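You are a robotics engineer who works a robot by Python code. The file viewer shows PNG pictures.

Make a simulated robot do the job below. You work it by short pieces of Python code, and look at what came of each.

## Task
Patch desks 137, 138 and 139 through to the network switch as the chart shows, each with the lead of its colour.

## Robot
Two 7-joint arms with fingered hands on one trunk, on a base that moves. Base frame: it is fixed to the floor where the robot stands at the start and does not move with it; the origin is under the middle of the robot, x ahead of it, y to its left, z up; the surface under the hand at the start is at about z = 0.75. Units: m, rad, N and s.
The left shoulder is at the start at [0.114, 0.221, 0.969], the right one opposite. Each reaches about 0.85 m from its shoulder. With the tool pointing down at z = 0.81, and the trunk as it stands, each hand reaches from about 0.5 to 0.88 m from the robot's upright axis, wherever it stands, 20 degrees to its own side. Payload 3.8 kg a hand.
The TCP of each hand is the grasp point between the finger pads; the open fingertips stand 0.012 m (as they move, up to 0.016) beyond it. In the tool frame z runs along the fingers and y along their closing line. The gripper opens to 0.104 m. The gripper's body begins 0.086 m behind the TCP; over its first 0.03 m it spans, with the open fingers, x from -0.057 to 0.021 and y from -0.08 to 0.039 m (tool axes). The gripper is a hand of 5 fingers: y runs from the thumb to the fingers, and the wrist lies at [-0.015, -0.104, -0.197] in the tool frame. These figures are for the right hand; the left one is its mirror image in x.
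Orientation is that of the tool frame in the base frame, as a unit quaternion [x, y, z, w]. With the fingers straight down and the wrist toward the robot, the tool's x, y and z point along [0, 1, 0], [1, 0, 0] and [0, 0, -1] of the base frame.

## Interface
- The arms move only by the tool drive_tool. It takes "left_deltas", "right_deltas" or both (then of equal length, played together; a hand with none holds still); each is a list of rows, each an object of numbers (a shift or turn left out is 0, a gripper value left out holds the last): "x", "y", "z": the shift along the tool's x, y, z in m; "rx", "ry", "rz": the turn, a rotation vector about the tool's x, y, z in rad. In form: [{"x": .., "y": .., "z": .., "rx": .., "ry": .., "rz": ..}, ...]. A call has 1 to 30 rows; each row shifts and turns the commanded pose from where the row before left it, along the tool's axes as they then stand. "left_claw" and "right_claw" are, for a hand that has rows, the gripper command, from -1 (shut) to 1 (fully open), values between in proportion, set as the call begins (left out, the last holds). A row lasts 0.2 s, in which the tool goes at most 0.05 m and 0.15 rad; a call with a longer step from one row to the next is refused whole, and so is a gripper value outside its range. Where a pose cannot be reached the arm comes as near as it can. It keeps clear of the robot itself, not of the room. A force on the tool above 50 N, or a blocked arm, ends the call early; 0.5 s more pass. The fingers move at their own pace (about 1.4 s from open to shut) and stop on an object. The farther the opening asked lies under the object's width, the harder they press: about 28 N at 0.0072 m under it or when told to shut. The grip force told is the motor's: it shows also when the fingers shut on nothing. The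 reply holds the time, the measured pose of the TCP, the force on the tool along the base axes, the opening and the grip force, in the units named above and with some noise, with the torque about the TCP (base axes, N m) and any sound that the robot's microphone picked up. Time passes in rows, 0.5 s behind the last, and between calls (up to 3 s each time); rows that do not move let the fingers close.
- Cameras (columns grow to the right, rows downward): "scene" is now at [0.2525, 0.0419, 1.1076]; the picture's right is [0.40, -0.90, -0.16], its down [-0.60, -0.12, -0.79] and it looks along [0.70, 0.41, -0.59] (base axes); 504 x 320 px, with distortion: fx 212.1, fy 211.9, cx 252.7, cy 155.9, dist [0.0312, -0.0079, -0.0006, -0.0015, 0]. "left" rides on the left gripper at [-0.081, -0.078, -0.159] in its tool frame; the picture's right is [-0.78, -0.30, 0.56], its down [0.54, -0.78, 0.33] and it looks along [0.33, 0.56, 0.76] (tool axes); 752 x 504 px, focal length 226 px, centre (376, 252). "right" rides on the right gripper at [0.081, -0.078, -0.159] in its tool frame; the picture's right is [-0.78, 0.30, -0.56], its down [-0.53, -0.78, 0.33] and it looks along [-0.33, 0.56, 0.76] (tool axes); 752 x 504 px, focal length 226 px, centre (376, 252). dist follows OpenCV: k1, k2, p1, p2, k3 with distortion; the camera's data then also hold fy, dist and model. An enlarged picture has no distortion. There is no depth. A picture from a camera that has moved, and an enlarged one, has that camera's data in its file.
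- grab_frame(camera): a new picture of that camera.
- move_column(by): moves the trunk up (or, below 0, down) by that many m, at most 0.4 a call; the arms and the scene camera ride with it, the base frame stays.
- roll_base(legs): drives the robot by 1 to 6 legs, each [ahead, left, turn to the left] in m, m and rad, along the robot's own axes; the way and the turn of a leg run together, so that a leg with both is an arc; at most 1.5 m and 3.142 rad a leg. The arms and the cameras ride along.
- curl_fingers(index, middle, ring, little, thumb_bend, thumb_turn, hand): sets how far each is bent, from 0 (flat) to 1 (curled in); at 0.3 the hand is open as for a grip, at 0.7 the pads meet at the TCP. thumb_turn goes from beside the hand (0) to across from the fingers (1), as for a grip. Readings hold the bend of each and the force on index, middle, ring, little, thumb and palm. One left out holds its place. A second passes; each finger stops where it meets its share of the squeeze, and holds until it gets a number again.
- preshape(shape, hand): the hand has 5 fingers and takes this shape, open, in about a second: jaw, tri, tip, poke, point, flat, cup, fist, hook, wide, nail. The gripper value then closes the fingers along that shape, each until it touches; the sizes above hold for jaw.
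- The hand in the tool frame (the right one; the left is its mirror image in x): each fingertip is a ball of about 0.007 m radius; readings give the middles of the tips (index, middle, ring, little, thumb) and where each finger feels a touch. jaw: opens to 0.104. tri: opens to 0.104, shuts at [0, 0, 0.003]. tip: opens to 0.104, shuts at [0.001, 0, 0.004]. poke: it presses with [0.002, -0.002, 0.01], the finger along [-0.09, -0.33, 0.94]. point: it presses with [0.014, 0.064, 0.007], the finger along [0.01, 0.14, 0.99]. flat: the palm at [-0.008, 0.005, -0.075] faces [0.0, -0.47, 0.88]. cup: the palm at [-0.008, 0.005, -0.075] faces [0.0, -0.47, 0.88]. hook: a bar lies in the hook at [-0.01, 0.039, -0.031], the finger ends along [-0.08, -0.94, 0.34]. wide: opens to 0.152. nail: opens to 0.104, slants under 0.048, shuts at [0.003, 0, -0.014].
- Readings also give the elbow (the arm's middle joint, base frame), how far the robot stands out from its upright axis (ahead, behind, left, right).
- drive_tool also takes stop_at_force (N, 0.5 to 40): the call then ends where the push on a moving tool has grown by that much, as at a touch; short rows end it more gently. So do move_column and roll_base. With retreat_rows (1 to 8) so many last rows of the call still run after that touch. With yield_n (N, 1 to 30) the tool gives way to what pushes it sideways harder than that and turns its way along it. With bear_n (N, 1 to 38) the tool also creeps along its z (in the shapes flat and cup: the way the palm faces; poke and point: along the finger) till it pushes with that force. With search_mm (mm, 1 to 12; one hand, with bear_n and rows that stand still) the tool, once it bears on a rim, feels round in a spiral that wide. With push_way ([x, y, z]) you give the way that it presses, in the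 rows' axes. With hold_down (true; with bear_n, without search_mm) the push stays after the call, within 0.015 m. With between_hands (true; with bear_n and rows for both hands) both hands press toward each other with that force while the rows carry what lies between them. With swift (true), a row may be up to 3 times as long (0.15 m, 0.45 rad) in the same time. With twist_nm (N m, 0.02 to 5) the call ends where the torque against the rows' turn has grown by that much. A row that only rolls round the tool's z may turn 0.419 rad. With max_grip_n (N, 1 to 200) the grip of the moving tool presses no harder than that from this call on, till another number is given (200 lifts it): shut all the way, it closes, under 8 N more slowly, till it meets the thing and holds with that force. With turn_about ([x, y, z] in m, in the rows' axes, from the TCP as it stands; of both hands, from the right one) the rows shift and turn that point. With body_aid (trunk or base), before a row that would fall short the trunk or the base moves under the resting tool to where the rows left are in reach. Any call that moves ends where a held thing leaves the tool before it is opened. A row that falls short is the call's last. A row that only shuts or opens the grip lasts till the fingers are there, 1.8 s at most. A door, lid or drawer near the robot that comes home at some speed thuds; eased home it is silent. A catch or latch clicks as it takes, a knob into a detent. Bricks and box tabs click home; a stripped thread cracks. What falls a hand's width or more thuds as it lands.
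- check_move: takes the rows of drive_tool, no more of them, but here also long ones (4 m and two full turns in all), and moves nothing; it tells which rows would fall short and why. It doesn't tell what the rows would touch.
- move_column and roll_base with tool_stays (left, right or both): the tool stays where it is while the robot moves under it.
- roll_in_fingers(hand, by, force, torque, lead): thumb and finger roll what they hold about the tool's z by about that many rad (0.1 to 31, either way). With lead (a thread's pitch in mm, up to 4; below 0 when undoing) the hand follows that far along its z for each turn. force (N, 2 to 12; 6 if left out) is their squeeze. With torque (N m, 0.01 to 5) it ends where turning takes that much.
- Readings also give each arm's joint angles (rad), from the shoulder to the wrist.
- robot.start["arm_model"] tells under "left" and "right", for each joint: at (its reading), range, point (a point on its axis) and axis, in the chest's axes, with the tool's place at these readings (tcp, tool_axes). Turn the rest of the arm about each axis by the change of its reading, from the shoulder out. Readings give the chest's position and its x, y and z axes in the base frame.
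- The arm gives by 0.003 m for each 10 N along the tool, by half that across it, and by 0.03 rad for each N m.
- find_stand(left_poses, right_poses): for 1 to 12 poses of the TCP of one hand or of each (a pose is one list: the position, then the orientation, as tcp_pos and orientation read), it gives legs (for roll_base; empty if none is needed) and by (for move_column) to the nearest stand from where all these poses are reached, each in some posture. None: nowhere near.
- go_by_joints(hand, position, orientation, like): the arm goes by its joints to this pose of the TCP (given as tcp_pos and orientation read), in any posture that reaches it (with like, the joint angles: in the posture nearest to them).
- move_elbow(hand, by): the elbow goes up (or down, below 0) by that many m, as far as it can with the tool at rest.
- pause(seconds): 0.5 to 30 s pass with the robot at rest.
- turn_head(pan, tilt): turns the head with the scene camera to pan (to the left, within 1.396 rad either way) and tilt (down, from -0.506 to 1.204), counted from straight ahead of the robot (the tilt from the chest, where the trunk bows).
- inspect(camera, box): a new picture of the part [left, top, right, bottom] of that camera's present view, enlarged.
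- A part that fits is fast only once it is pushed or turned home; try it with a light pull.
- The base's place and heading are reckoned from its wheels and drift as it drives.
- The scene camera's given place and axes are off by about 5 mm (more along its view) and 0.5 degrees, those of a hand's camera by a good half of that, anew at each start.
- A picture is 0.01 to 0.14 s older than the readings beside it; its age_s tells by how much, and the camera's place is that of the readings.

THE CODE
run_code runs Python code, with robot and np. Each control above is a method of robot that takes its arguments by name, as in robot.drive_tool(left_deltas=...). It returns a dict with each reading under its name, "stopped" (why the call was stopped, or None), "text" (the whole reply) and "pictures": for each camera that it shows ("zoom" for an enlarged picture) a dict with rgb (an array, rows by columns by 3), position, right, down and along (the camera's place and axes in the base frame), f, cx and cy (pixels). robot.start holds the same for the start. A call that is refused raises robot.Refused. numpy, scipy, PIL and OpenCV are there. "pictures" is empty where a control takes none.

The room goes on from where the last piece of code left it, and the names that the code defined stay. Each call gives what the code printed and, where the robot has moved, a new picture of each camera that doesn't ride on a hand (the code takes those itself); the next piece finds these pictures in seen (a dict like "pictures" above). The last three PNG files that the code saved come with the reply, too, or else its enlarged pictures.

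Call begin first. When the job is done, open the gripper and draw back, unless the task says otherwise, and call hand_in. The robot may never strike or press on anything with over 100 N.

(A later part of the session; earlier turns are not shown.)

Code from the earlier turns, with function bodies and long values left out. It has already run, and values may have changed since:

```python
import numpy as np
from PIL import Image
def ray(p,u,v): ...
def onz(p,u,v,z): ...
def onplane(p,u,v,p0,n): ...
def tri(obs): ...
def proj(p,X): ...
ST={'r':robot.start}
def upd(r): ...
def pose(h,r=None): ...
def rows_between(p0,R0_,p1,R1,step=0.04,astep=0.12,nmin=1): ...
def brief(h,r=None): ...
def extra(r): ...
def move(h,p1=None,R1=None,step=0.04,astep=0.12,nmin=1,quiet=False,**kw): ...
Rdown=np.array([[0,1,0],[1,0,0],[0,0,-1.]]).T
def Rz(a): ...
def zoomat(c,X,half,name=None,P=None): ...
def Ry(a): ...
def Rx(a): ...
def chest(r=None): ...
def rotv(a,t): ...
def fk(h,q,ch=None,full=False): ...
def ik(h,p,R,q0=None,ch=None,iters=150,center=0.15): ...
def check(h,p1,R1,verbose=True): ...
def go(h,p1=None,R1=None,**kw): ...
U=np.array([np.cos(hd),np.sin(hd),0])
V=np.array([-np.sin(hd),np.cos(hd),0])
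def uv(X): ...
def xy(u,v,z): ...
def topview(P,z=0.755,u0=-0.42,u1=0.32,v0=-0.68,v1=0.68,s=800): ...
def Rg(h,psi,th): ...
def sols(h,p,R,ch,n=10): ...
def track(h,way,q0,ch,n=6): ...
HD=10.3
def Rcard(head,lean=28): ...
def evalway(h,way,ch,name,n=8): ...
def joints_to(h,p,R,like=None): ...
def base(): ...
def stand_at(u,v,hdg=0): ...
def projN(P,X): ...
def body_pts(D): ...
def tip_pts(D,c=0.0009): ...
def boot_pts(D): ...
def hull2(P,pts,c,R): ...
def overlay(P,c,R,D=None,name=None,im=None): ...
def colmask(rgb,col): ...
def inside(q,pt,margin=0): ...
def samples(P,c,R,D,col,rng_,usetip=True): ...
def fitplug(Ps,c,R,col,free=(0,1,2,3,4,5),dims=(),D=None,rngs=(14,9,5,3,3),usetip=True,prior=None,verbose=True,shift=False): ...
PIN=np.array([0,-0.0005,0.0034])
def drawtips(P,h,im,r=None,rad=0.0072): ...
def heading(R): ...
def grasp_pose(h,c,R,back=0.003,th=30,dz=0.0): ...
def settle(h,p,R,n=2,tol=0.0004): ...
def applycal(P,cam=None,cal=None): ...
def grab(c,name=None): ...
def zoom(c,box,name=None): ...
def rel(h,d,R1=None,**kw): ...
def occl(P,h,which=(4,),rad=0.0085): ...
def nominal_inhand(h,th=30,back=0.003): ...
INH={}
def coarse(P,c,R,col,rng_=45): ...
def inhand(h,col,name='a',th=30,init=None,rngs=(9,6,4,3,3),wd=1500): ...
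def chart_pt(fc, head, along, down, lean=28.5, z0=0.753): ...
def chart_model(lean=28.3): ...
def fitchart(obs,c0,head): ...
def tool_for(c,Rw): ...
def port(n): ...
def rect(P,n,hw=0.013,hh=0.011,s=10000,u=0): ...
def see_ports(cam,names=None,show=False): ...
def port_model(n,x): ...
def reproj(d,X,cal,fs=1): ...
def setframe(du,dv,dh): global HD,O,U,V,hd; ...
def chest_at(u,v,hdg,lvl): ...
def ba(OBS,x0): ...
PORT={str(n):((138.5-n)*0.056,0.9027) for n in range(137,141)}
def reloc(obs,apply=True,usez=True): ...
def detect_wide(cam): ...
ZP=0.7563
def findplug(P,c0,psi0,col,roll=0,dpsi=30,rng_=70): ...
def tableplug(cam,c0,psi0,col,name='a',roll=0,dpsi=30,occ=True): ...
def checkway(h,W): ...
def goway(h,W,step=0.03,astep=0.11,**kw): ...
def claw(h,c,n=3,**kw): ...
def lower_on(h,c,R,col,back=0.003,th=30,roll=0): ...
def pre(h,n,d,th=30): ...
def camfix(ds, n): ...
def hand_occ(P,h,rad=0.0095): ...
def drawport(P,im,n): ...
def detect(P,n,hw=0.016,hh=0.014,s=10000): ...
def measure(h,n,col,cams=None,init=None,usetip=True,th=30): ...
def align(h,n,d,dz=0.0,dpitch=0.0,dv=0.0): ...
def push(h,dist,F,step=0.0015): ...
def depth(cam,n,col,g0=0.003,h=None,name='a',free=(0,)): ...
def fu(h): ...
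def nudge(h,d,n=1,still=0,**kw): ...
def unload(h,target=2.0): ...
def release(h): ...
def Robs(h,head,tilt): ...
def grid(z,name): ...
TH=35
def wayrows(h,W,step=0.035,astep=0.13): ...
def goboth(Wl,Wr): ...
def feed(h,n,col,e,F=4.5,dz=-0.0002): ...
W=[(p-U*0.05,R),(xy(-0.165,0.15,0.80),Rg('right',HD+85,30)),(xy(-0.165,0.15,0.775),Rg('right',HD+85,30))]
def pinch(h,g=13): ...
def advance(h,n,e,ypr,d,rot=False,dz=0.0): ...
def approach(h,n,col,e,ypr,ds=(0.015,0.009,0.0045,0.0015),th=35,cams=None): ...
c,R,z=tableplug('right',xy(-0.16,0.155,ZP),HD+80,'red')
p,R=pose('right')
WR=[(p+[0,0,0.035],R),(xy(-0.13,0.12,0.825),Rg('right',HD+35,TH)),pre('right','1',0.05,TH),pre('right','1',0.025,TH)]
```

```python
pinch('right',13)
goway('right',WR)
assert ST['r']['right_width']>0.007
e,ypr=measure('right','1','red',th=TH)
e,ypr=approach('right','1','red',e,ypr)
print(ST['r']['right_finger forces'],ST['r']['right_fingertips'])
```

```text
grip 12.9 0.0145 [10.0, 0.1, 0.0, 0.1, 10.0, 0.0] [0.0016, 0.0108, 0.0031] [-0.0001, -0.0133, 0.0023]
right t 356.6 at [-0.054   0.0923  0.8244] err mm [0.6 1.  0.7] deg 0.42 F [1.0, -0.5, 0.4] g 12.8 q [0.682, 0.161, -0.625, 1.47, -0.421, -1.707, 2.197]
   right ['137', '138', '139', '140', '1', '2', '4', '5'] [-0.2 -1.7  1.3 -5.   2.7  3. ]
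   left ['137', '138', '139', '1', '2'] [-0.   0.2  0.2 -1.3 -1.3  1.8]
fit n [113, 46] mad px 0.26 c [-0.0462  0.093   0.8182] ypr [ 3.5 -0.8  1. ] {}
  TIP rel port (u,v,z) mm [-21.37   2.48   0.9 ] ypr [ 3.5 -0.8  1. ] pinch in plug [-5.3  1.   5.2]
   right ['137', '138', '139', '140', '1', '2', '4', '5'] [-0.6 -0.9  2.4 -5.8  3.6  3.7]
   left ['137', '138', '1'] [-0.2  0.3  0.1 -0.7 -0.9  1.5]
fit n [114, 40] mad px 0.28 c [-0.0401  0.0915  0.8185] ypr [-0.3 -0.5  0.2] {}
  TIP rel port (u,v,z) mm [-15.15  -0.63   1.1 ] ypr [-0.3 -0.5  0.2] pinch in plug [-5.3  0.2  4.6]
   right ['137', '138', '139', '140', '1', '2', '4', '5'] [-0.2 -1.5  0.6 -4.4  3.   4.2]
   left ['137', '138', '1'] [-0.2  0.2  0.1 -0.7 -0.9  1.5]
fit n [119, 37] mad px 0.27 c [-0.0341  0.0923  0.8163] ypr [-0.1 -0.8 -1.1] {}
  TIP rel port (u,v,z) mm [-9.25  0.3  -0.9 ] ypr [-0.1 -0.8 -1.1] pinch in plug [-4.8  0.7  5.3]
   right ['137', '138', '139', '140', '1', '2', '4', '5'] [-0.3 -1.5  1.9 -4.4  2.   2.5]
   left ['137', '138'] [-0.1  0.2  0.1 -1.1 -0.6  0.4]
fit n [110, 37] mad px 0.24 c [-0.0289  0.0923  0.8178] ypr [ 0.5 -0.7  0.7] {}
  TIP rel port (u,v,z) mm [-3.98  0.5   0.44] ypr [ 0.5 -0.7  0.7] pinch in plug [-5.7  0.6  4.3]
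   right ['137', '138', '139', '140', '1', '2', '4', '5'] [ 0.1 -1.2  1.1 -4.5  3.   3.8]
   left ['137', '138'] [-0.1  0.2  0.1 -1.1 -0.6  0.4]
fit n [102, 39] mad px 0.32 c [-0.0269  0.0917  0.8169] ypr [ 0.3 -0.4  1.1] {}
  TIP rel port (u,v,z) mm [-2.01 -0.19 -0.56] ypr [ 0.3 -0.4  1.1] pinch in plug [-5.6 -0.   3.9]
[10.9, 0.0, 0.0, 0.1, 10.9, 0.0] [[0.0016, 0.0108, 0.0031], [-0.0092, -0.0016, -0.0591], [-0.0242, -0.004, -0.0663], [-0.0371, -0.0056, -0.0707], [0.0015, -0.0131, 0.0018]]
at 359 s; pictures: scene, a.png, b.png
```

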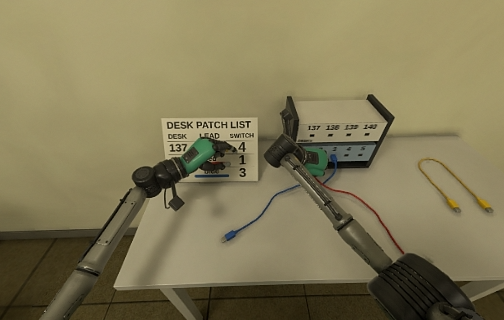

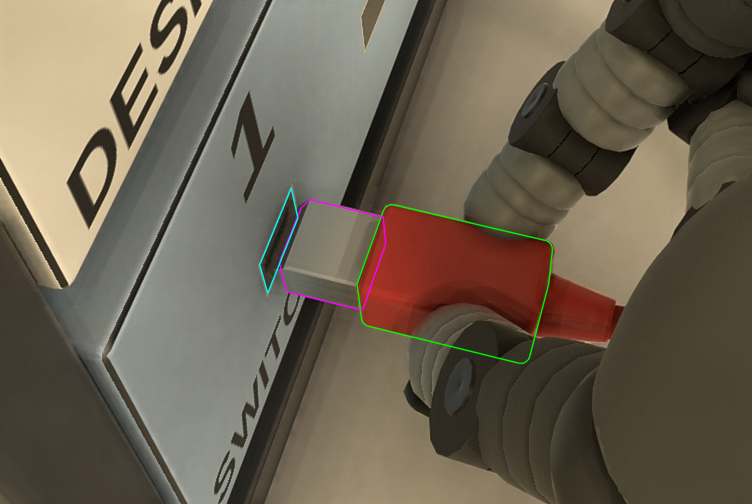

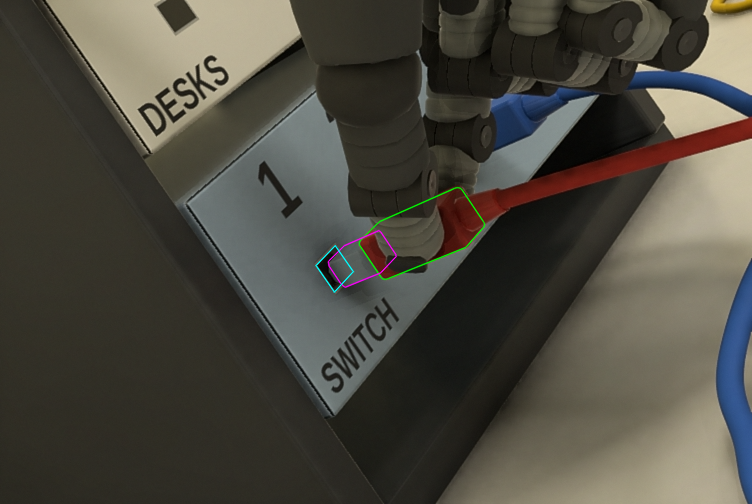

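```python
def enter(h,e,d=0.002,F=3):
    p0,_=pose(h)
    r=nudge(h,U*(d-e[0])-V*e[1]*0.8+np.array([0,0,-e[2]*0.8]),3,stop_at_force=F)
    print('  moved',((uv(pose(h)[0])-uv(p0))*1000).round(1),'Fu',round(fu(h),1))
enter('right',e)
e,ypr=measure('right','1','red',th=TH,usetip=False)
if e[0]>0.0005 and max(abs(e[1]),abs(e[2]))<0.0012:
    push('right',0.005,5,step=0.001)
    e,ypr=measure('right','1','red',th=TH,usetip=False)
```

```text
moved [4.1 1.4 0.5] Fu -1.3
   right ['137', '138', '139', '140', '2', '4', '5'] [-0.2 -1.6  1.5 -5.1  3.1  2.2]
   left ['137'] [-0.1  0.3  0.1 -1.  -0.5  0.2]
fit n [62, 18] mad px 0.13 c [-0.0236  0.0921  0.8171] ypr [ 0.6 -1.7  0.2] {}
  TIP rel port (u,v,z) mm [1.29 0.3  0.26] ypr [ 0.6 -1.7  0.2] pinch in plug [-4.8  1.   4.3]
   >> right joints allow a turn about the tool's z of: [1.571, -2.967]
  t 361.8 moved (u,v,z) mm [ 3.7 -0.   0.4] F(u,v,z) [-3.5  0.4  0.3] g 13.0 w 0.015 [0.0016, 0.0108, 0.0031] [0.0015, -0.0131, 0.0018]
   right ['137', '138', '139', '140', '2', '4'] [ 0.2 -0.8  0.4 -3.7  2.6  1.8]
   left ['137'] [-0.1  0.2  0.1 -0.8 -0.5  0.1]
fit n [62, 17] mad px 0.04 c [-0.0199  0.0919  0.8182] ypr [1.2 0.4 0.7] {}
  TIP rel port (u,v,z) mm [5.02 0.36 0.36] ypr [1.2 0.4 0.7] pinch in plug [-5.   1.2  3.4]
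at 362 s; pictures: scene, a.png, b.png
```

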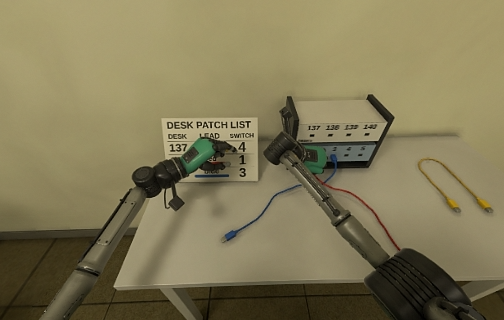

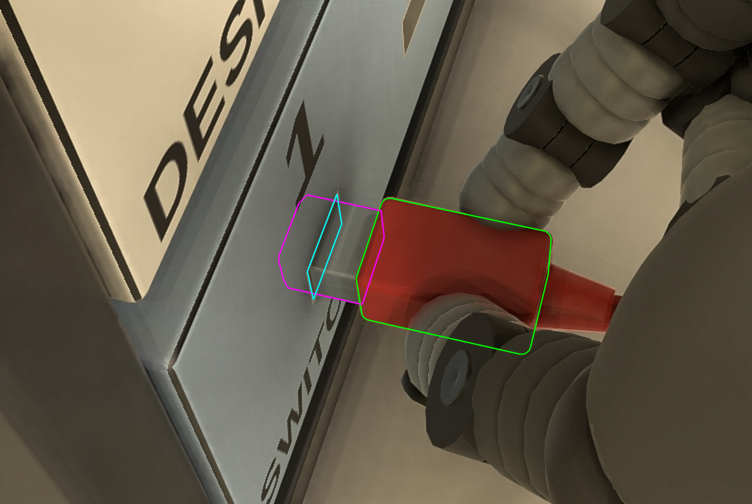

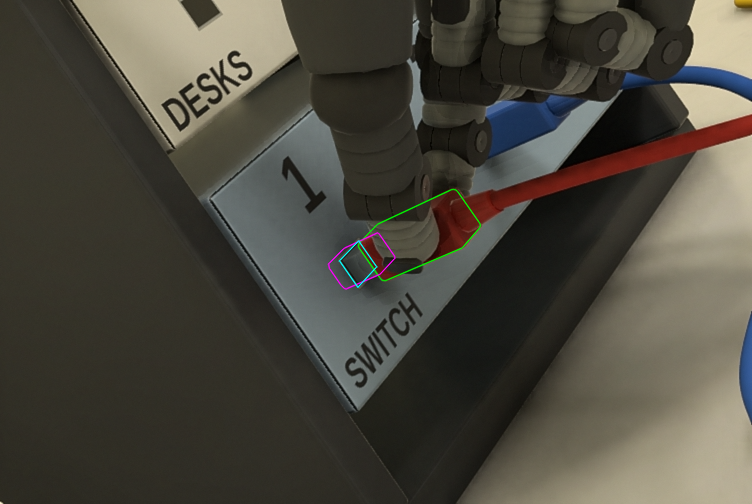

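```python
def home(h,grip=20,fmax=22):
    r=claw(h,-1,2,max_grip_n=grip);snap='snap' in r['text']
    for i in range(10):
        r=push(h,0.002 if i else 0.003,9,step=0.001)
        if 'snap' in r['text']:
            snap=True;break
        if -fu(h)>fmax: break
        ft=r[h+'_fingertips']
        if abs(ft[0][0]-ft[4][0])>0.007: print('pinch skew');break
    if snap and -fu(h)<12: push(h,0.0012,8,step=0.0006)
    print('snap',snap);return snap
snap=home('right')
e,ypr=measure('right','1','red',th=TH,usetip=False)
```

```text
>> right joints allow a turn about the tool's z of: [1.396, -6.283]
  t 363.2 moved (u,v,z) mm [ 3.2 -0.4  0.5] F(u,v,z) [-7.   1.   0.1] g 19.9 w 0.0136 [0.0012, 0.0115, 0.0031] [0.0014, -0.0128, 0.0018]
   >> right joints allow a turn about the tool's z of: [1.396, -6.283]
  t 363.9 moved (u,v,z) mm [ 0.7 -0.2  0. ] F(u,v,z) [-9.1  0.4  1.4] g 20.3 w 0.0136 [0.0012, 0.0115, 0.0031] [0.0014, -0.0128, 0.0018]
   >> right joints allow a turn about the tool's z of: [1.396, -6.283]
  t 364.6 moved (u,v,z) mm [ 1.3  0.5 -0.1] F(u,v,z) [-10.4   0.3   1.5] g 19.6 w 0.0136 [0.0012, 0.0115, 0.0031] [-0.0002, -0.0132, 0.0019]
   >> right joints allow a turn about the tool's z of: [1.396, -6.283]
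  t 365.5 moved (u,v,z) mm [ 1.1 -0.3 -0.8] F(u,v,z) [-9.  -0.1  1.8] g 19.9 w 0.0136 [0.0012, 0.0115, 0.0031] [-0.0002, -0.0132, 0.0019]
   >> right joints allow a turn about the tool's z of: [1.222, -6.283]
   >> heard: snap
  t 366.2 moved (u,v,z) mm [3.7 0.2 0.1] F(u,v,z) [-11.1   1.    0.8] g 19.8 w 0.0136 [0.0012, 0.0115, 0.0031] [-0.0002, -0.0132, 0.0019]
   >> right joints allow a turn about the tool's z of: [1.222, -6.283]
  t 366.8 moved (u,v,z) mm [ 0.2 -0.   0.2] F(u,v,z) [-11.7  -0.4   1.7] g 20.0 w 0.0136 [0.0012, 0.0115, 0.0031] [-0.0002, -0.0132, 0.0019]
snap True
   right ['137', '138', '139', '140', '2', '4', '5'] [-0.7 -1.4  0.6 -5.1  1.5  1.4]
   left ['137'] [ 0.  -0.2 -0.1  0.9  0.2 -0.2]
fit n [59, 15] mad px 0.04 c [-0.0127  0.0921  0.8178] ypr [ 0.5 -0.2  0.2] {}
  TIP rel port (u,v,z) mm [12.25  0.31  0.31] ypr [ 0.5 -0.2  0.2] pinch in plug [-2.7  0.8  3.3]
at 367 s; pictures: scene, a.png, b.png
```

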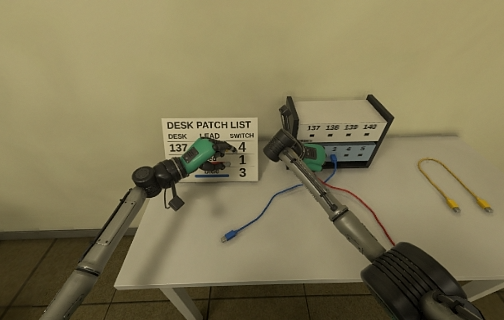

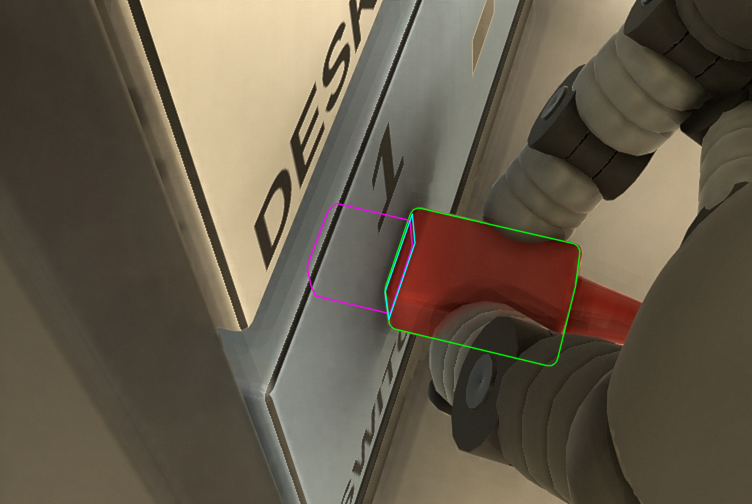

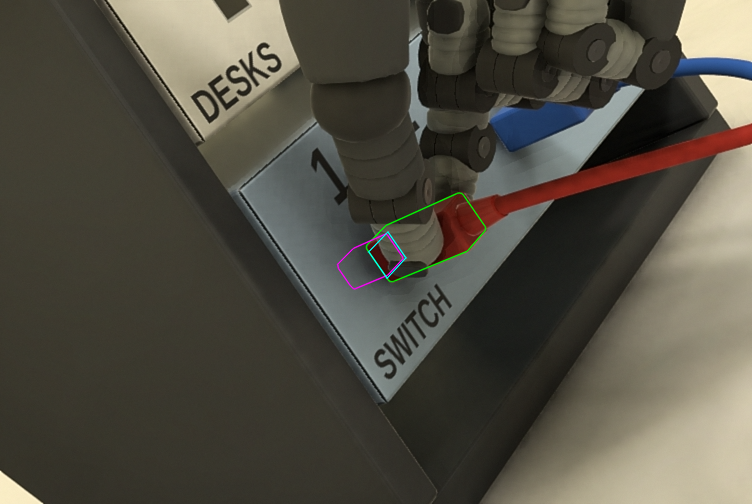

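```python
unload('right',2.5)
nudge('right',U*0.0006)
release('right')
p,R=pose('right');go('right',p-U*0.04+[0,0,0.04],R,quiet=True)
depth('left','1','red',g0=0.0005,free=(0,2,4),name='a')
goway('right',[(xy(-0.13,0.02,0.95),Rg('right',HD+45,25)),(xy(-0.16,-0.02,1.08),Rz(HD)@Rdown)])
goway('left',[(xy(-0.08,0.34,1.0),Robs('left',-40,35)),(xy(-0.16,0.50,1.08),Rz(HD)@Rdown)])
upd(robot.turn_head(pan=-0.35,tilt=0.65))
S=grab('scene');Image.fromarray(topview(S,z=0.756)).save('b.png')
grab('right','c');
```

```text
Fu -7.2 u -17.8
   Fu -4.7 u -19.2
   Fu -1.4 u -19.6
   Fu -1.4 u -19.7
   Fu 0.2 u -19.5
   Fu 2.1 u -19.6
released 0.0308 [0.0, 0.0, 0.0, 0.0, 0.0, 0.0]
fit n [58] mad px 0.28 c [-0.0125  0.092   0.8173] ypr [ 0. -1. -0.] {}
  ports ['137', '138', '5'] body front rel port mm [ 0.21 -0.   -0.09]
right t 379.9 at [-0.1607 -0.0215  1.0802] err mm [-0.4 -1.6  0.2] deg 0.36 F [0.0, -0.3, 0.0] g 0.0 q [0.997, 0.885, -0.283, 1.983, 0.946, -1.815, 0.492]
left t 383.2 at [-0.1612  0.4993  1.0818] err mm [-1.  -0.9  1.8] deg 0.18 F [0.2, -1.2, -0.3] g 0.1 q [1.087, 0.782, -0.422, 2.047, 0.878, -1.894, 0.67]
at 384 s; pictures: scene, a.png, b.png, c.png
```

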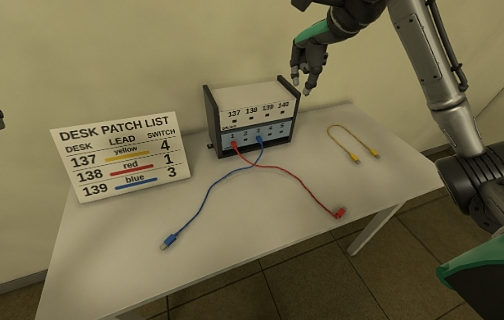

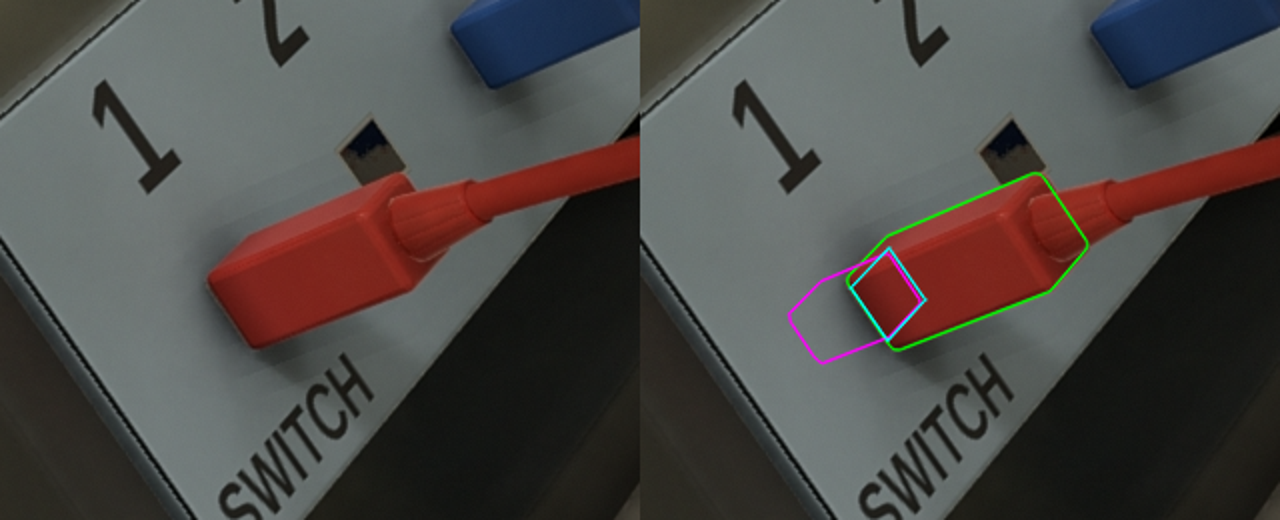

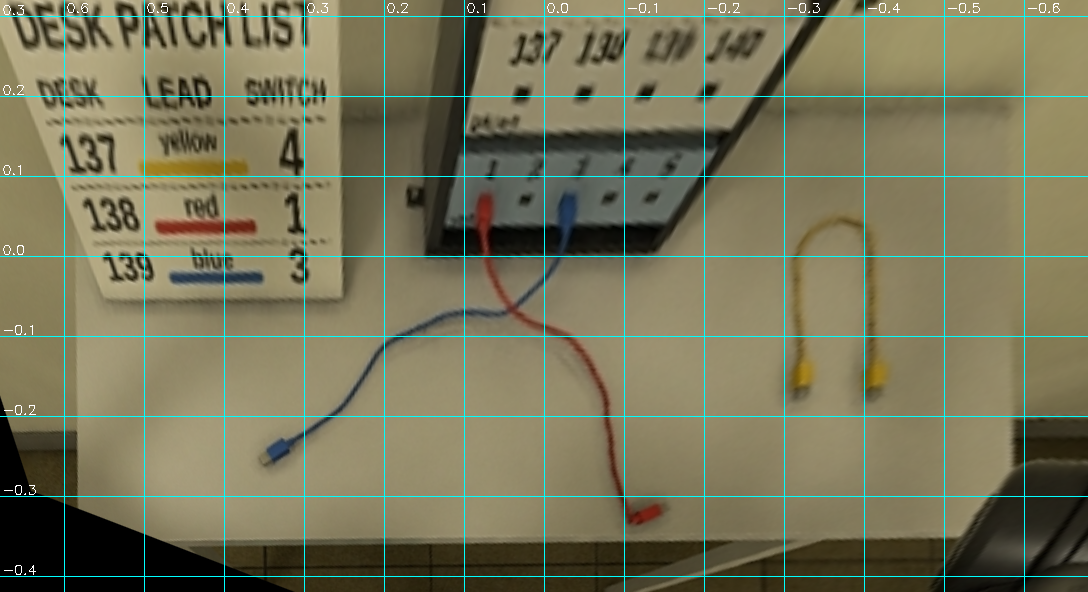

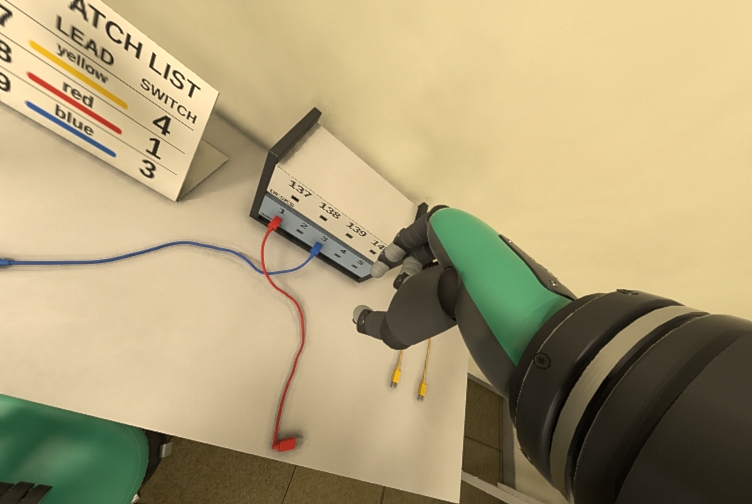

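```python
z=zoomat('right',xy(-0.32,-0.12,ZP),42,'a');z=zoomat('scene',xy(-0.32,-0.12,ZP),27,'b')
```

```text
at 384 s; pictures: a.png, b.png
```

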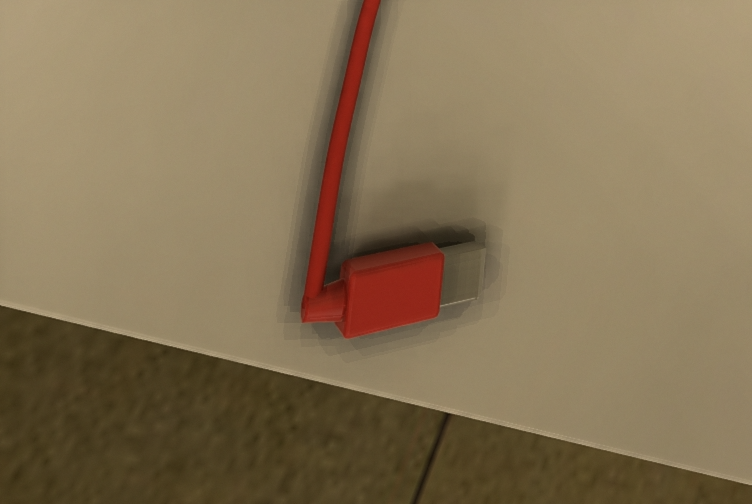

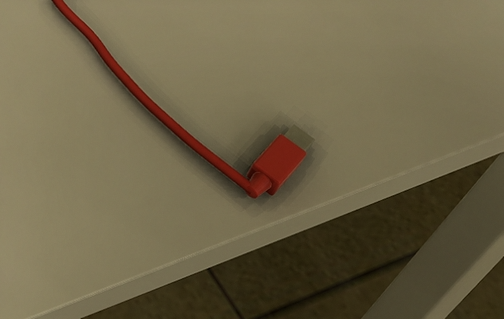

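```python
z=zoomat('right',xy(-0.32,-0.12,ZP),42)
c,R=findplug(z,xy(-0.32,-0.125,ZP),HD+290,'red',dpsi=20);c,R,_=fitplug([z],c,R,'red',free=(0,1,5));cRB=uv(c);psRB=heading(R)-HD
overlay(z,c,R,name='a')
h='left'
for su,sv in [(-0.68,-0.22),(-0.72,-0.22)]:
    ch=chest_at(su,sv,0,1.25);print('stand',su,sv)
    evalway(h,[(c,Rg(h,psRB+HD,TH)),(c+[0,0,0.04],Rg(h,psRB+HD,TH)),(xy(-0.2,-0.04,0.86),Rg(h,320+HD,TH)),(xy(-0.08,0.028,0.905),Rg(h,360+HD,TH)),(xy(-0.015,0.028,0.908),Rg(h,360+HD,TH-8))],ch,'redB',12)
```

```text
fit n [81] mad px 0.7 c [-0.3266 -0.128   0.7563] ypr [-66.9   0.    0. ] {}
stand -0.68 -0.22
   redB [-0.5   0.26 -0.28  2.38 -0.11 -0.84  1.04] 0.14 0.02 [ 0.86 -0.08 -0.13  1.35 -0.69 -1.69  1.67] [-0.42 -0.03  0.94]
stand -0.72 -0.22
   redB [-0.35  0.25 -0.28  2.29 -0.04 -0.9   1.02] 0.22 0.12 [ 1.01 -0.06 -0.16  1.1  -0.63 -1.62  1.75] [-0.43 -0.02  0.98]
   redB [-0.09  0.74 -0.59  2.29 -0.13 -0.94  1.64] 0.22 0.12 [ 1.02 -0.04 -0.2   1.1  -0.59 -1.63  1.77] [-0.43 -0.02  0.98]
at 384 s; pictures: a.png
```

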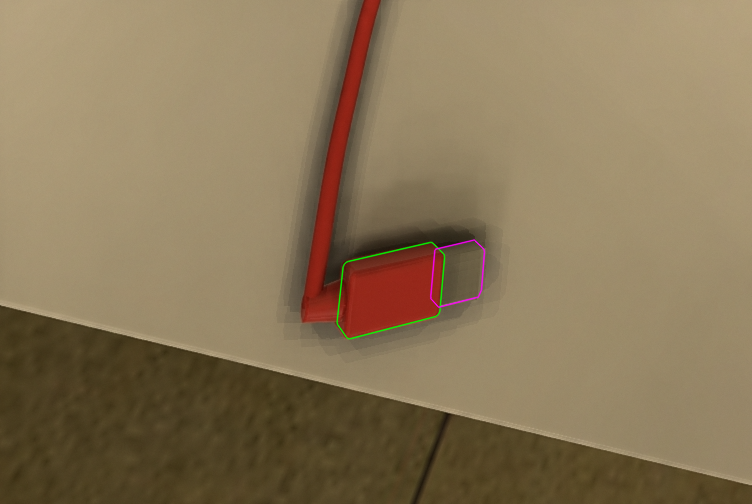

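```python
stand_at(-0.72,-0.22)
upd(robot.turn_head(pan=0.2,tilt=0.62))
Ro=Robs('right',45,45)
W=[(xy(-0.08,-0.28,1.0),Robs('right',35,30)),(xy(-0.03,-0.215,0.91),Ro)]
if checkway('right',W): goway('right',W)
Rh=Rg('left',HD+psRB,TH);ch_=xy(*cRB)
W=[(xy(-0.24,-0.02,0.93),Rg('left',HD+psRB-10,25)),(ch_-Rz(HD+psRB)[:,0]*0.03+[0,0,0.06],Rh)]
if checkway('left',W): goway('left',W)
upd(robot.pause(seconds=0.5))
o1=see_ports('left');o2=see_ports('right');reloc([o1,o2])
c,R,z=tableplug('left',xy(*cRB),HD+psRB,'red',dpsi=8)
print(uv(ST['r']['left_elbow']))
```

```text
base [ 0.0558 -0.0256  0.184 ] [-0.7252 -0.2131  0.    ] None
8 every row is in reach
right t 393.1 at [-0.0311 -0.2153  0.9101] err mm [-1.  -0.5  0.1] deg 0.15 F [-0.6, -0.2, 0.0] g 0.1 q [0.859, 0.276, -0.641, 1.215, 1.496, -0.436, -0.899]
6 every row is in reach
left t 396.1 at [-0.3379 -0.0999  0.8176] err mm [0.4 0.6 1.3] deg 0.34 F [0.1, 0.0, -0.2] g 0.1 q [-0.279, 0.67, -0.305, 2.456, 0.035, -1.012, 1.403]
reloc du,dv mm [-6.76  7.19] dh deg 4.15 dz -1.52 rms 0.78 n [3, 2]
fit n [34] mad px 0.5 c [-0.3291 -0.1149  0.7563] ypr [-72.3   0.    0. ] {}
[-0.7183  0.225   0.9278]
at 397 s; pictures: scene, a.png
```

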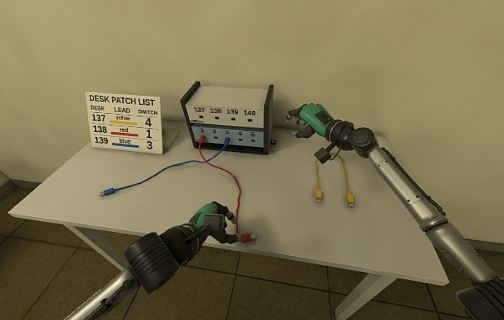

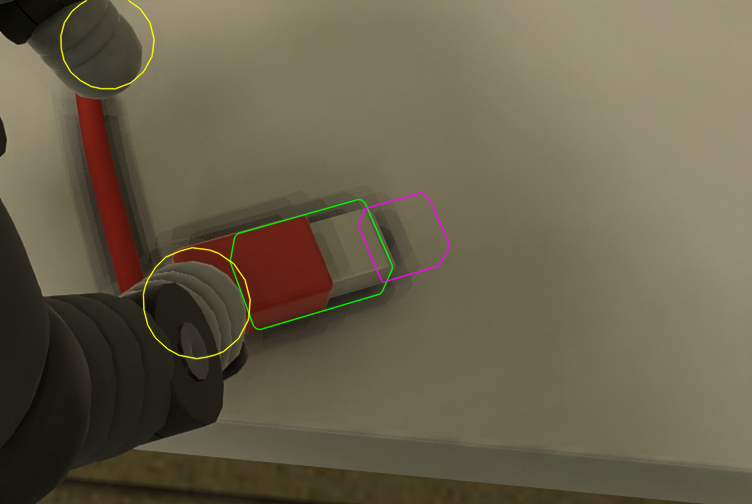

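```python
setframe(0,0,-np.radians(4.15));setframe(0.00676,-0.00719,0)
USED={'1','3'}
def see_ports(cam,names=None,show=False,wide=False):
    F=grab(cam);out=[];H,W=F['rgb'].shape[:2]
    for n in names or PORT:
        if n in USED or (port(n)-F['position'])@F['along']<0.03: continue
        u,v=proj(F,port(n))
        if not(15<u<W-15 and 15<v<H-15): continue
        P=zoomat(cam,port(n),42 if cam!='scene' else 27,None,F);d=detect(P,n,0.029,0.02) if wide else detect(P,n)
        if d and d['score']>(0.85 if wide else 0.7):
            out.append(d)
            if show: print(cam,n,((uv(d['X'])-uv(port(n)))*1000).round(1),np.round(np.array(d['size'])*1000,2),round(d['score'],2))
    return out
def reloc2(cams=('left','right'),show=False):
    obs=[see_ports(c,wide=True,show=show) for c in cams]
    if sum(len(o) for o in obs)<5: print('too few',[len(o) for o in obs]);return
    y=reloc(obs,apply=False)
    if abs(y[2])<np.radians(1.5): setframe(*y[:3])
    else: print('NOT applied')
reloc2(show=True)
c,R,z=tableplug('left',xy(*cRB),HD+psRB,'red',dpsi=8)
grab('right','b');
```

```text
left 137 [ 0.   9.7 -2.7] [13.08  9.08] 0.93
left 138 [-0.   9.  -2.5] [13.04  9.06] 0.94
left 139 [-0.   8.4 -2.3] [13.04  9.06] 0.94
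left 140 [ 0.   7.8 -2. ] [13.    9.04] 0.94
left 2 [ 0.   8.9 -3.4] [13.08  9.04] 0.95
left 4 [-0.   7.9 -3. ] [13.06  9.05] 0.96
left 5 [ 0.   7.4 -2.8] [13.13  9.07] 0.97
right 137 [ 0.  13.7 -0.9] [13.47  9.12] 0.91
right 138 [ 0.  11.3 -0.7] [13.48  9.2 ] 0.89
right 139 [-0.   9.3 -0.5] [13.33  9.13] 0.92
right 140 [ 0.   7.5 -0.3] [13.27  9.11] 0.92
right 2 [ 0.  11.6 -2.6] [13.43  9.17] 0.94
right 4 [-0.   8.4 -2. ] [13.31  9.13] 0.95
right 5 [ 0.   7.  -1.6] [13.28  9.11] 0.95
reloc du,dv mm [-1.66  7.77] dh deg 1.08 dz -1.56 rms 0.79 n [7, 7]
fit n [99] mad px 0.5 c [-0.3316 -0.1222  0.7563] ypr [-69.4   0.    0. ] {}
at 397 s; pictures: a.png, b.png
```

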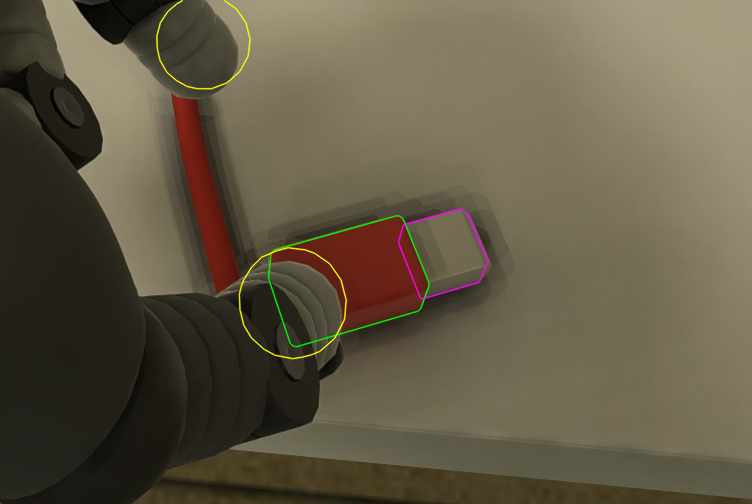

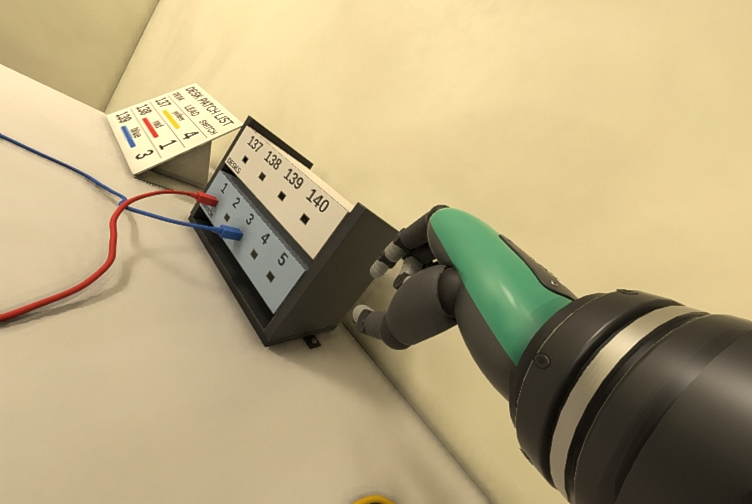

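```python
claw('left',-0.5,2)
cR,RR=lower_on('left',c,R,'red',back=0.002,th=TH)
p,R=pose('left')
WL=[(p+[0,0,0.025]+U*0.008,R),(xy(-0.21,-0.05,0.86),Rg('left',HD+325,TH)),pre('left','138',0.07,TH),pre('left','138',0.028,TH)]
checkway('left',WL+[pre('left','138',-0.014,TH)])
```

```text
fit n [123] mad px 0.29 c [-0.3321 -0.1237  0.7563] ypr [-69.5   0.    0. ] {}
   >> left joints allow a turn about the tool's z of: [5.76, -1.396]
   >> stopped in row 7 (left hand): the force on the tool changed by as much as was asked; the commanded pose now lies on the row's line, as far along as the tool got
left t 401.7 p [0.4225 0.1463 0.7626] F [-0.5, -0.3, 1.4] M [0.03, -0.04, -0.01] w 0.0266 g 0.1 stop: stopped in row 7 (left hand): the force on the tool changed by as much as was asked; the commanded pose now lies on the row's line, as far along as the tool got
   err mm [0.8382 0.0715 4.5149] deg 0.49
pinch [-0.3319 -0.1219  0.7598] offset in plug frame [-1.6  0.7  3.5] [1.2, 0.0, 0.0, 0.0, 0.6, 0.0]
11 every row is in reach
at 402 s; pictures: scene, a.png, b.png
```

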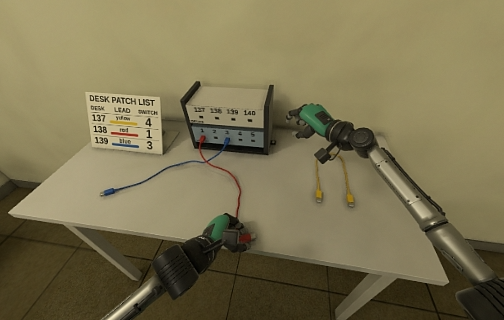

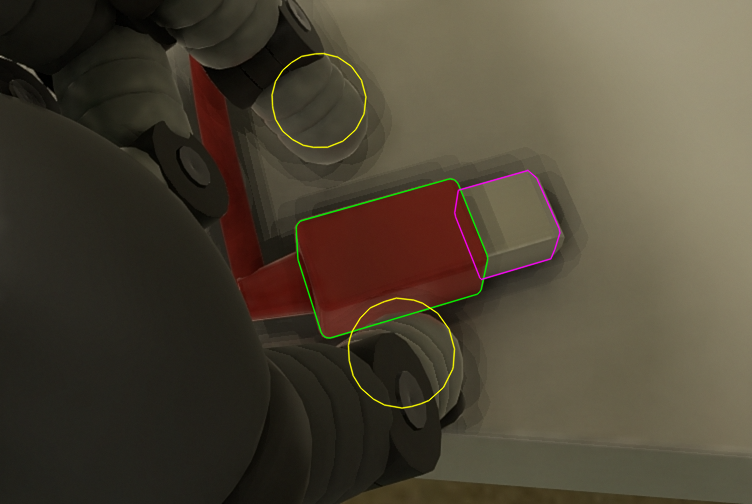

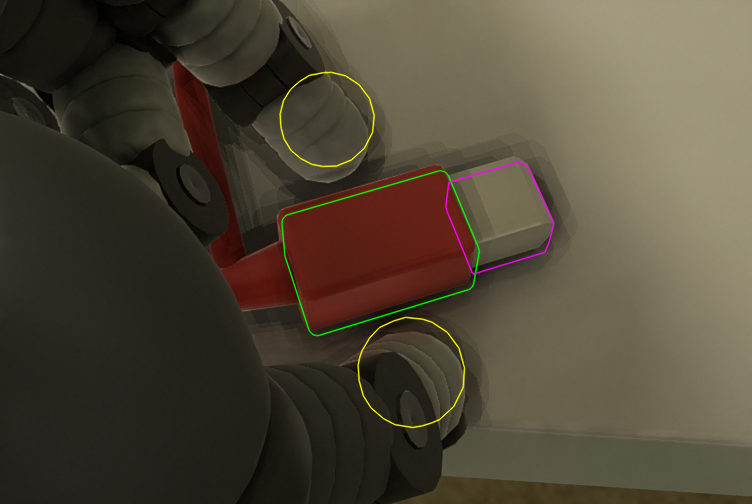

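```python
p,R=pose('left')
WL1=[(p+[0,0,0.025]+U*0.008,R),(xy(-0.22,-0.17,0.81),Rg('left',HD+285,TH)),(xy(-0.12,-0.13,0.85),Rg('left',HD+305,TH))]
WL2=[(xy(-0.10,-0.03,0.89),Rg('left',HD+335,TH)),pre('left','138',0.05,TH),pre('left','138',0.028,TH)]
if checkway('left',WL1+WL2+[pre('left','138',-0.014,TH)]):
    pinch('left',13)
    goway('left',WL1)
    grab('right','a');grab('left','b')
```

```text
13 every row is in reach
grip 5.2 0.0235 [0.1, 0.1, 0.0, 0.0, 3.1, 0.1] [-0.0011, 0.0137, 0.0031] [0.0006, -0.0184, 0.002]
left t 411.3 at [-0.1171 -0.1299  0.8513] err mm [2.8 0.7 1.3] deg 0.33 F [0.2, -0.9, -0.7] g 12.2 q [0.496, 0.271, -0.447, 1.787, 0.014, -1.23, 1.374]
at 411 s; pictures: scene, a.png, b.png
```

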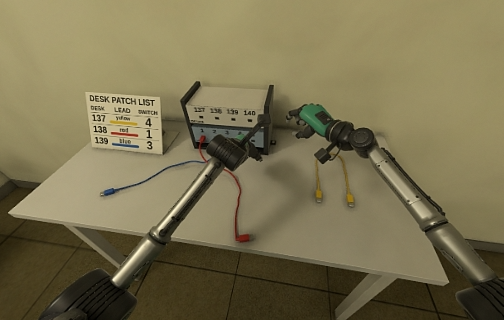

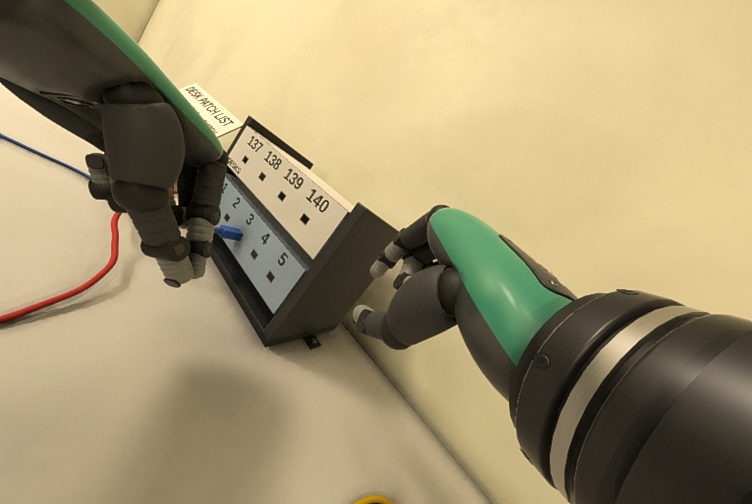

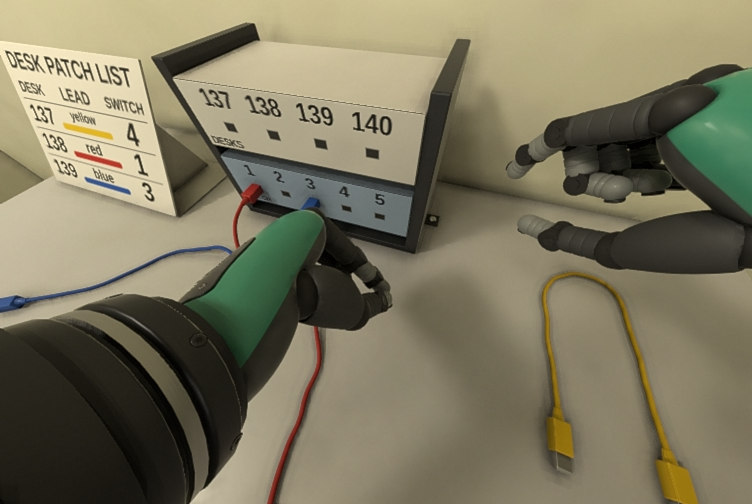

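```python
claw('left',-0.55,3)
W=[(xy(-0.24,-0.12,0.85),Rg('left',HD+295,TH)),(cR-RR[:,0]*0.03+[0,0,0.06],Rg('left',heading(RR),TH))]
if checkway('left',W): goway('left',W)
c,R,z=tableplug('left',cR,heading(RR),'red',dpsi=12)
print(ST['r']['left_fingertips'],ST['r']['left_width'])
z=zoomat('scene',cR,27,'b')
```

```text
5 every row is in reach
left t 415.1 at [-0.3438 -0.0948  0.8154] err mm [-1.4  0.4 -0.9] deg 0.29 F [0.0, 0.3, 0.3] g 0.1 q [-0.323, 0.7, -0.265, 2.461, 0.072, -0.969, 1.384]
fit n [111] mad px 0.5 c [-0.3316 -0.1185  0.7563] ypr [-73.   0.   0.] {}
[[0.0008, 0.0177, 0.0041], [0.0087, -0.0044, -0.0473], [0.0258, -0.0075, -0.0551], [0.0363, -0.0077, -0.0624], [-0.0001, -0.0199, 0.0021]] 0.0247
at 415 s; pictures: scene, a.png, b.png
```

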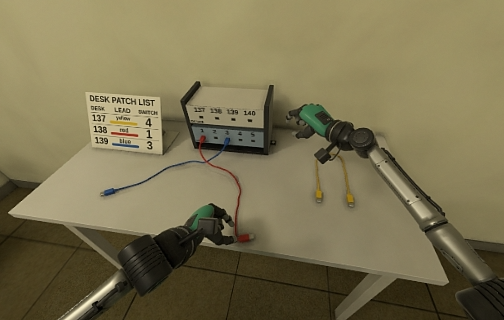

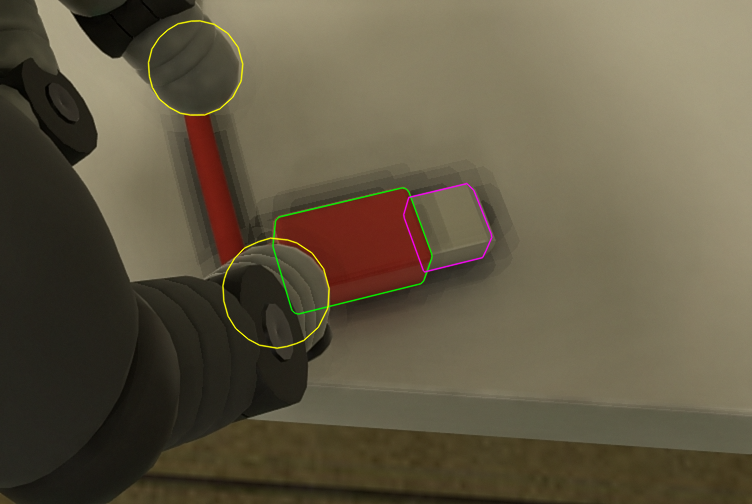

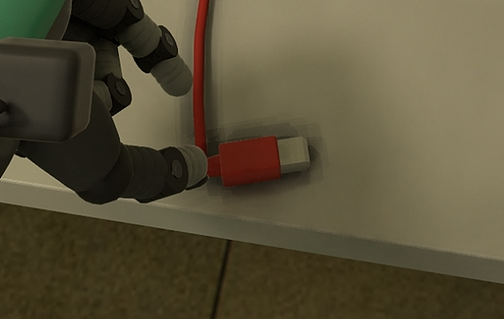

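```python
def lower_on(h,c,R,col,back=0.003,th=30,roll=0,side=0.0):
    off=R[:,1]*side
    pg,Rt=grasp_pose(h,c,R,back,th)
    go(h,pg+off+[0,0,0.04],Rt,quiet=True);go(h,pg+off+[0,0,0.016],Rt,quiet=True,step=0.015)
    c,R,z=tableplug(h,c,heading(R),col,'a',roll=roll,dpsi=4)
    pg,Rt=grasp_pose(h,c,R,back,th)
    move(h,pg+off+[0,0,0.008],Rt,quiet=True)
    r=move(h,pg+off+[0,0,-0.001],Rt,step=0.001,stop_at_force=2.0,quiet=True)
    p,Q=pose(h);print('pinch',uv(p+Q@PIN),'offset in plug frame',(R.T@(p+Q@PIN-c)*1000).round(1),r[h+'_finger forces'])
    z=zoomat(h,c,42);Image.fromarray(drawtips(z,h,overlay(z,c,R))).save('b.png')
    return c,R
def pinch(h,g=13):
    if ST['r'][h+'_width']>0.026: claw(h,-0.6,2)
    r=claw(h,-1,7,max_grip_n=g);INH.pop(h,None);f=r[h+'_finger forces']
    print('grip',r[h+'_gripper_force'],r[h+'_width'],f,r[h+'_fingertips'][0],r[h+'_fingertips'][4])
    return f[0]>3.5 and f[4]>3.5 and 0.008<r[h+'_width']<0.017
cR,RR=lower_on('left',c,R,'red',back=0.002,th=TH,side=0.002)
nudge('left',[0,0,0.0008])
print(uv(pose('left')[0]),ST['r']['left_finger forces'])
ok=pinch('left',13);print(ok)
if ok:
    p,R=pose('left');move('left',p+[0,0,0.012]+U*0.004,R,step=0.006,quiet=True)
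    c,Rp,z=inhand('left','red','c',th=TH);print(ST['r']['left_finger forces'])
else: zoomat('left',cR,42,'c')
```

```text
fit n [115] mad px 0.31 c [-0.3324 -0.1194  0.7563] ypr [-72.9   0.    0. ] {}
   >> left joints allow a turn about the tool's z of: [5.76, -1.396]
   >> stopped in row 9 (left hand): the force on the tool changed by as much as was asked; the commanded pose now lies on the row's line, as far along as the tool got
left t 419.8 p [0.4213 0.1517 0.7618] F [0.3, -0.2, 0.9] M [-0.04, 0.04, 0.02] w 0.0248 g 0.2 stop: stopped in row 9 (left hand): the force on the tool changed by as much as was asked; the commanded pose now lies on the row's line, as far along as the tool got
   err mm [-1.0215  0.2912  3.7149] deg 0.21
pinch [-0.332  -0.1164  0.759 ] offset in plug frame [-2.8  1.3  2.7] [0.0, 0.0, 0.1, 0.0, 1.1, 0.0]
[-0.3322 -0.1132  0.7625] [0.0, 0.0, 0.0, 0.0, 0.0, 0.1]
grip 12.8 0.0131 [11.3, 0.0, 0.0, 0.1, 11.3, 0.0] [-0.0022, 0.0123, 0.0039] [0.0002, -0.0124, 0.0026]
True
fit n [115] mad px 0.24 c [-0.3281 -0.1185  0.7709] ypr [-78.   -2.5   0. ] {}
  mid [-1.  -0.   3.2] pinch in plug frame mm [-1.   0.9  2.1] turn vs nominal (yaw,pitch,roll) [-4.9 -2.5 -0. ]
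[11.3, 0.0, 0.0, 0.0, 11.3, 0.0]
at 424 s; pictures: scene, a.png, b.png, c.png
```

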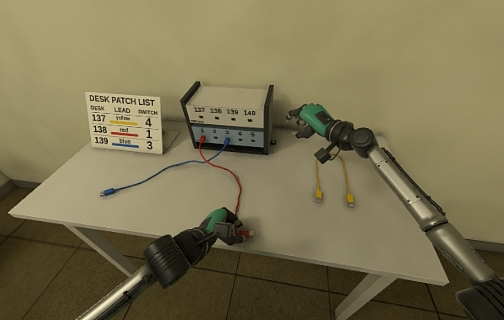

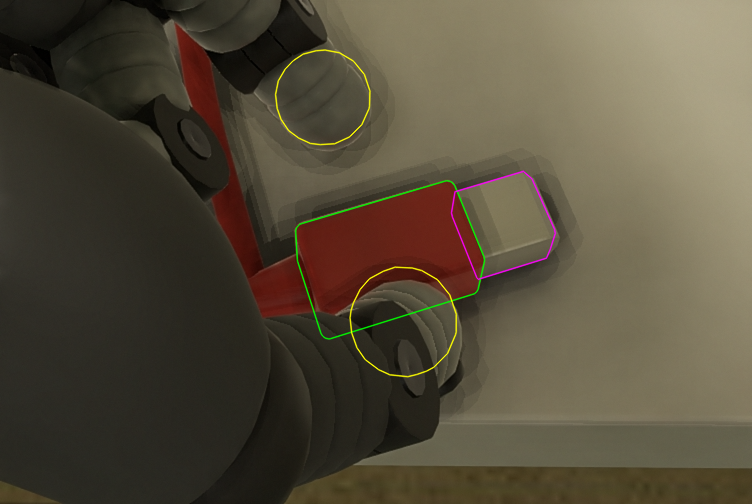

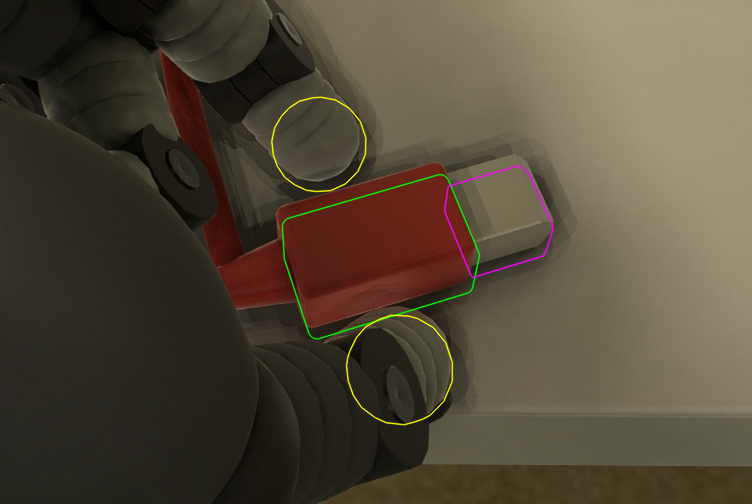

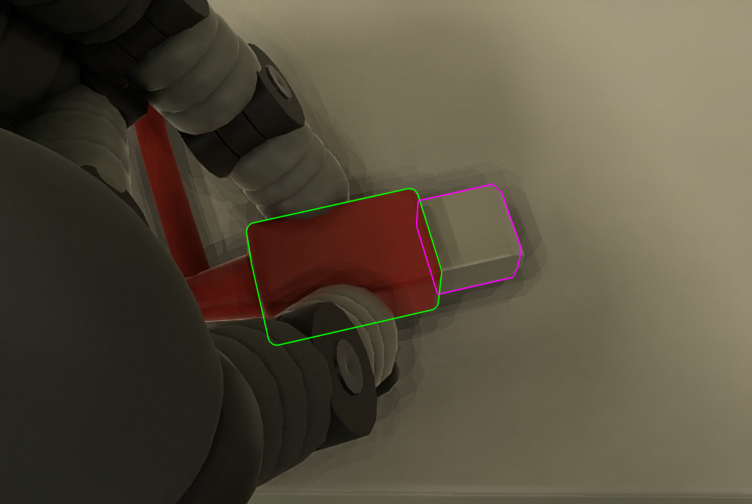

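```python
goway('left',WL1[1:],step=0.025)
print(ST['r']['left_finger forces'],ST['r']['left_width'])
grab('right','a');grab('left','b');
```

```text
left t 426.3 at [-0.1199 -0.1298  0.85  ] err mm [0.  0.2 0. ] deg 0.51 F [-0.2, 0.6, -0.8] g 12.9 q [0.483, 0.269, -0.443, 1.798, 0.003, -1.236, 1.374]
[11.2, 0.0, 0.0, 0.0, 11.2, 0.0] 0.0116
at 426 s; pictures: scene, a.png, b.png
```

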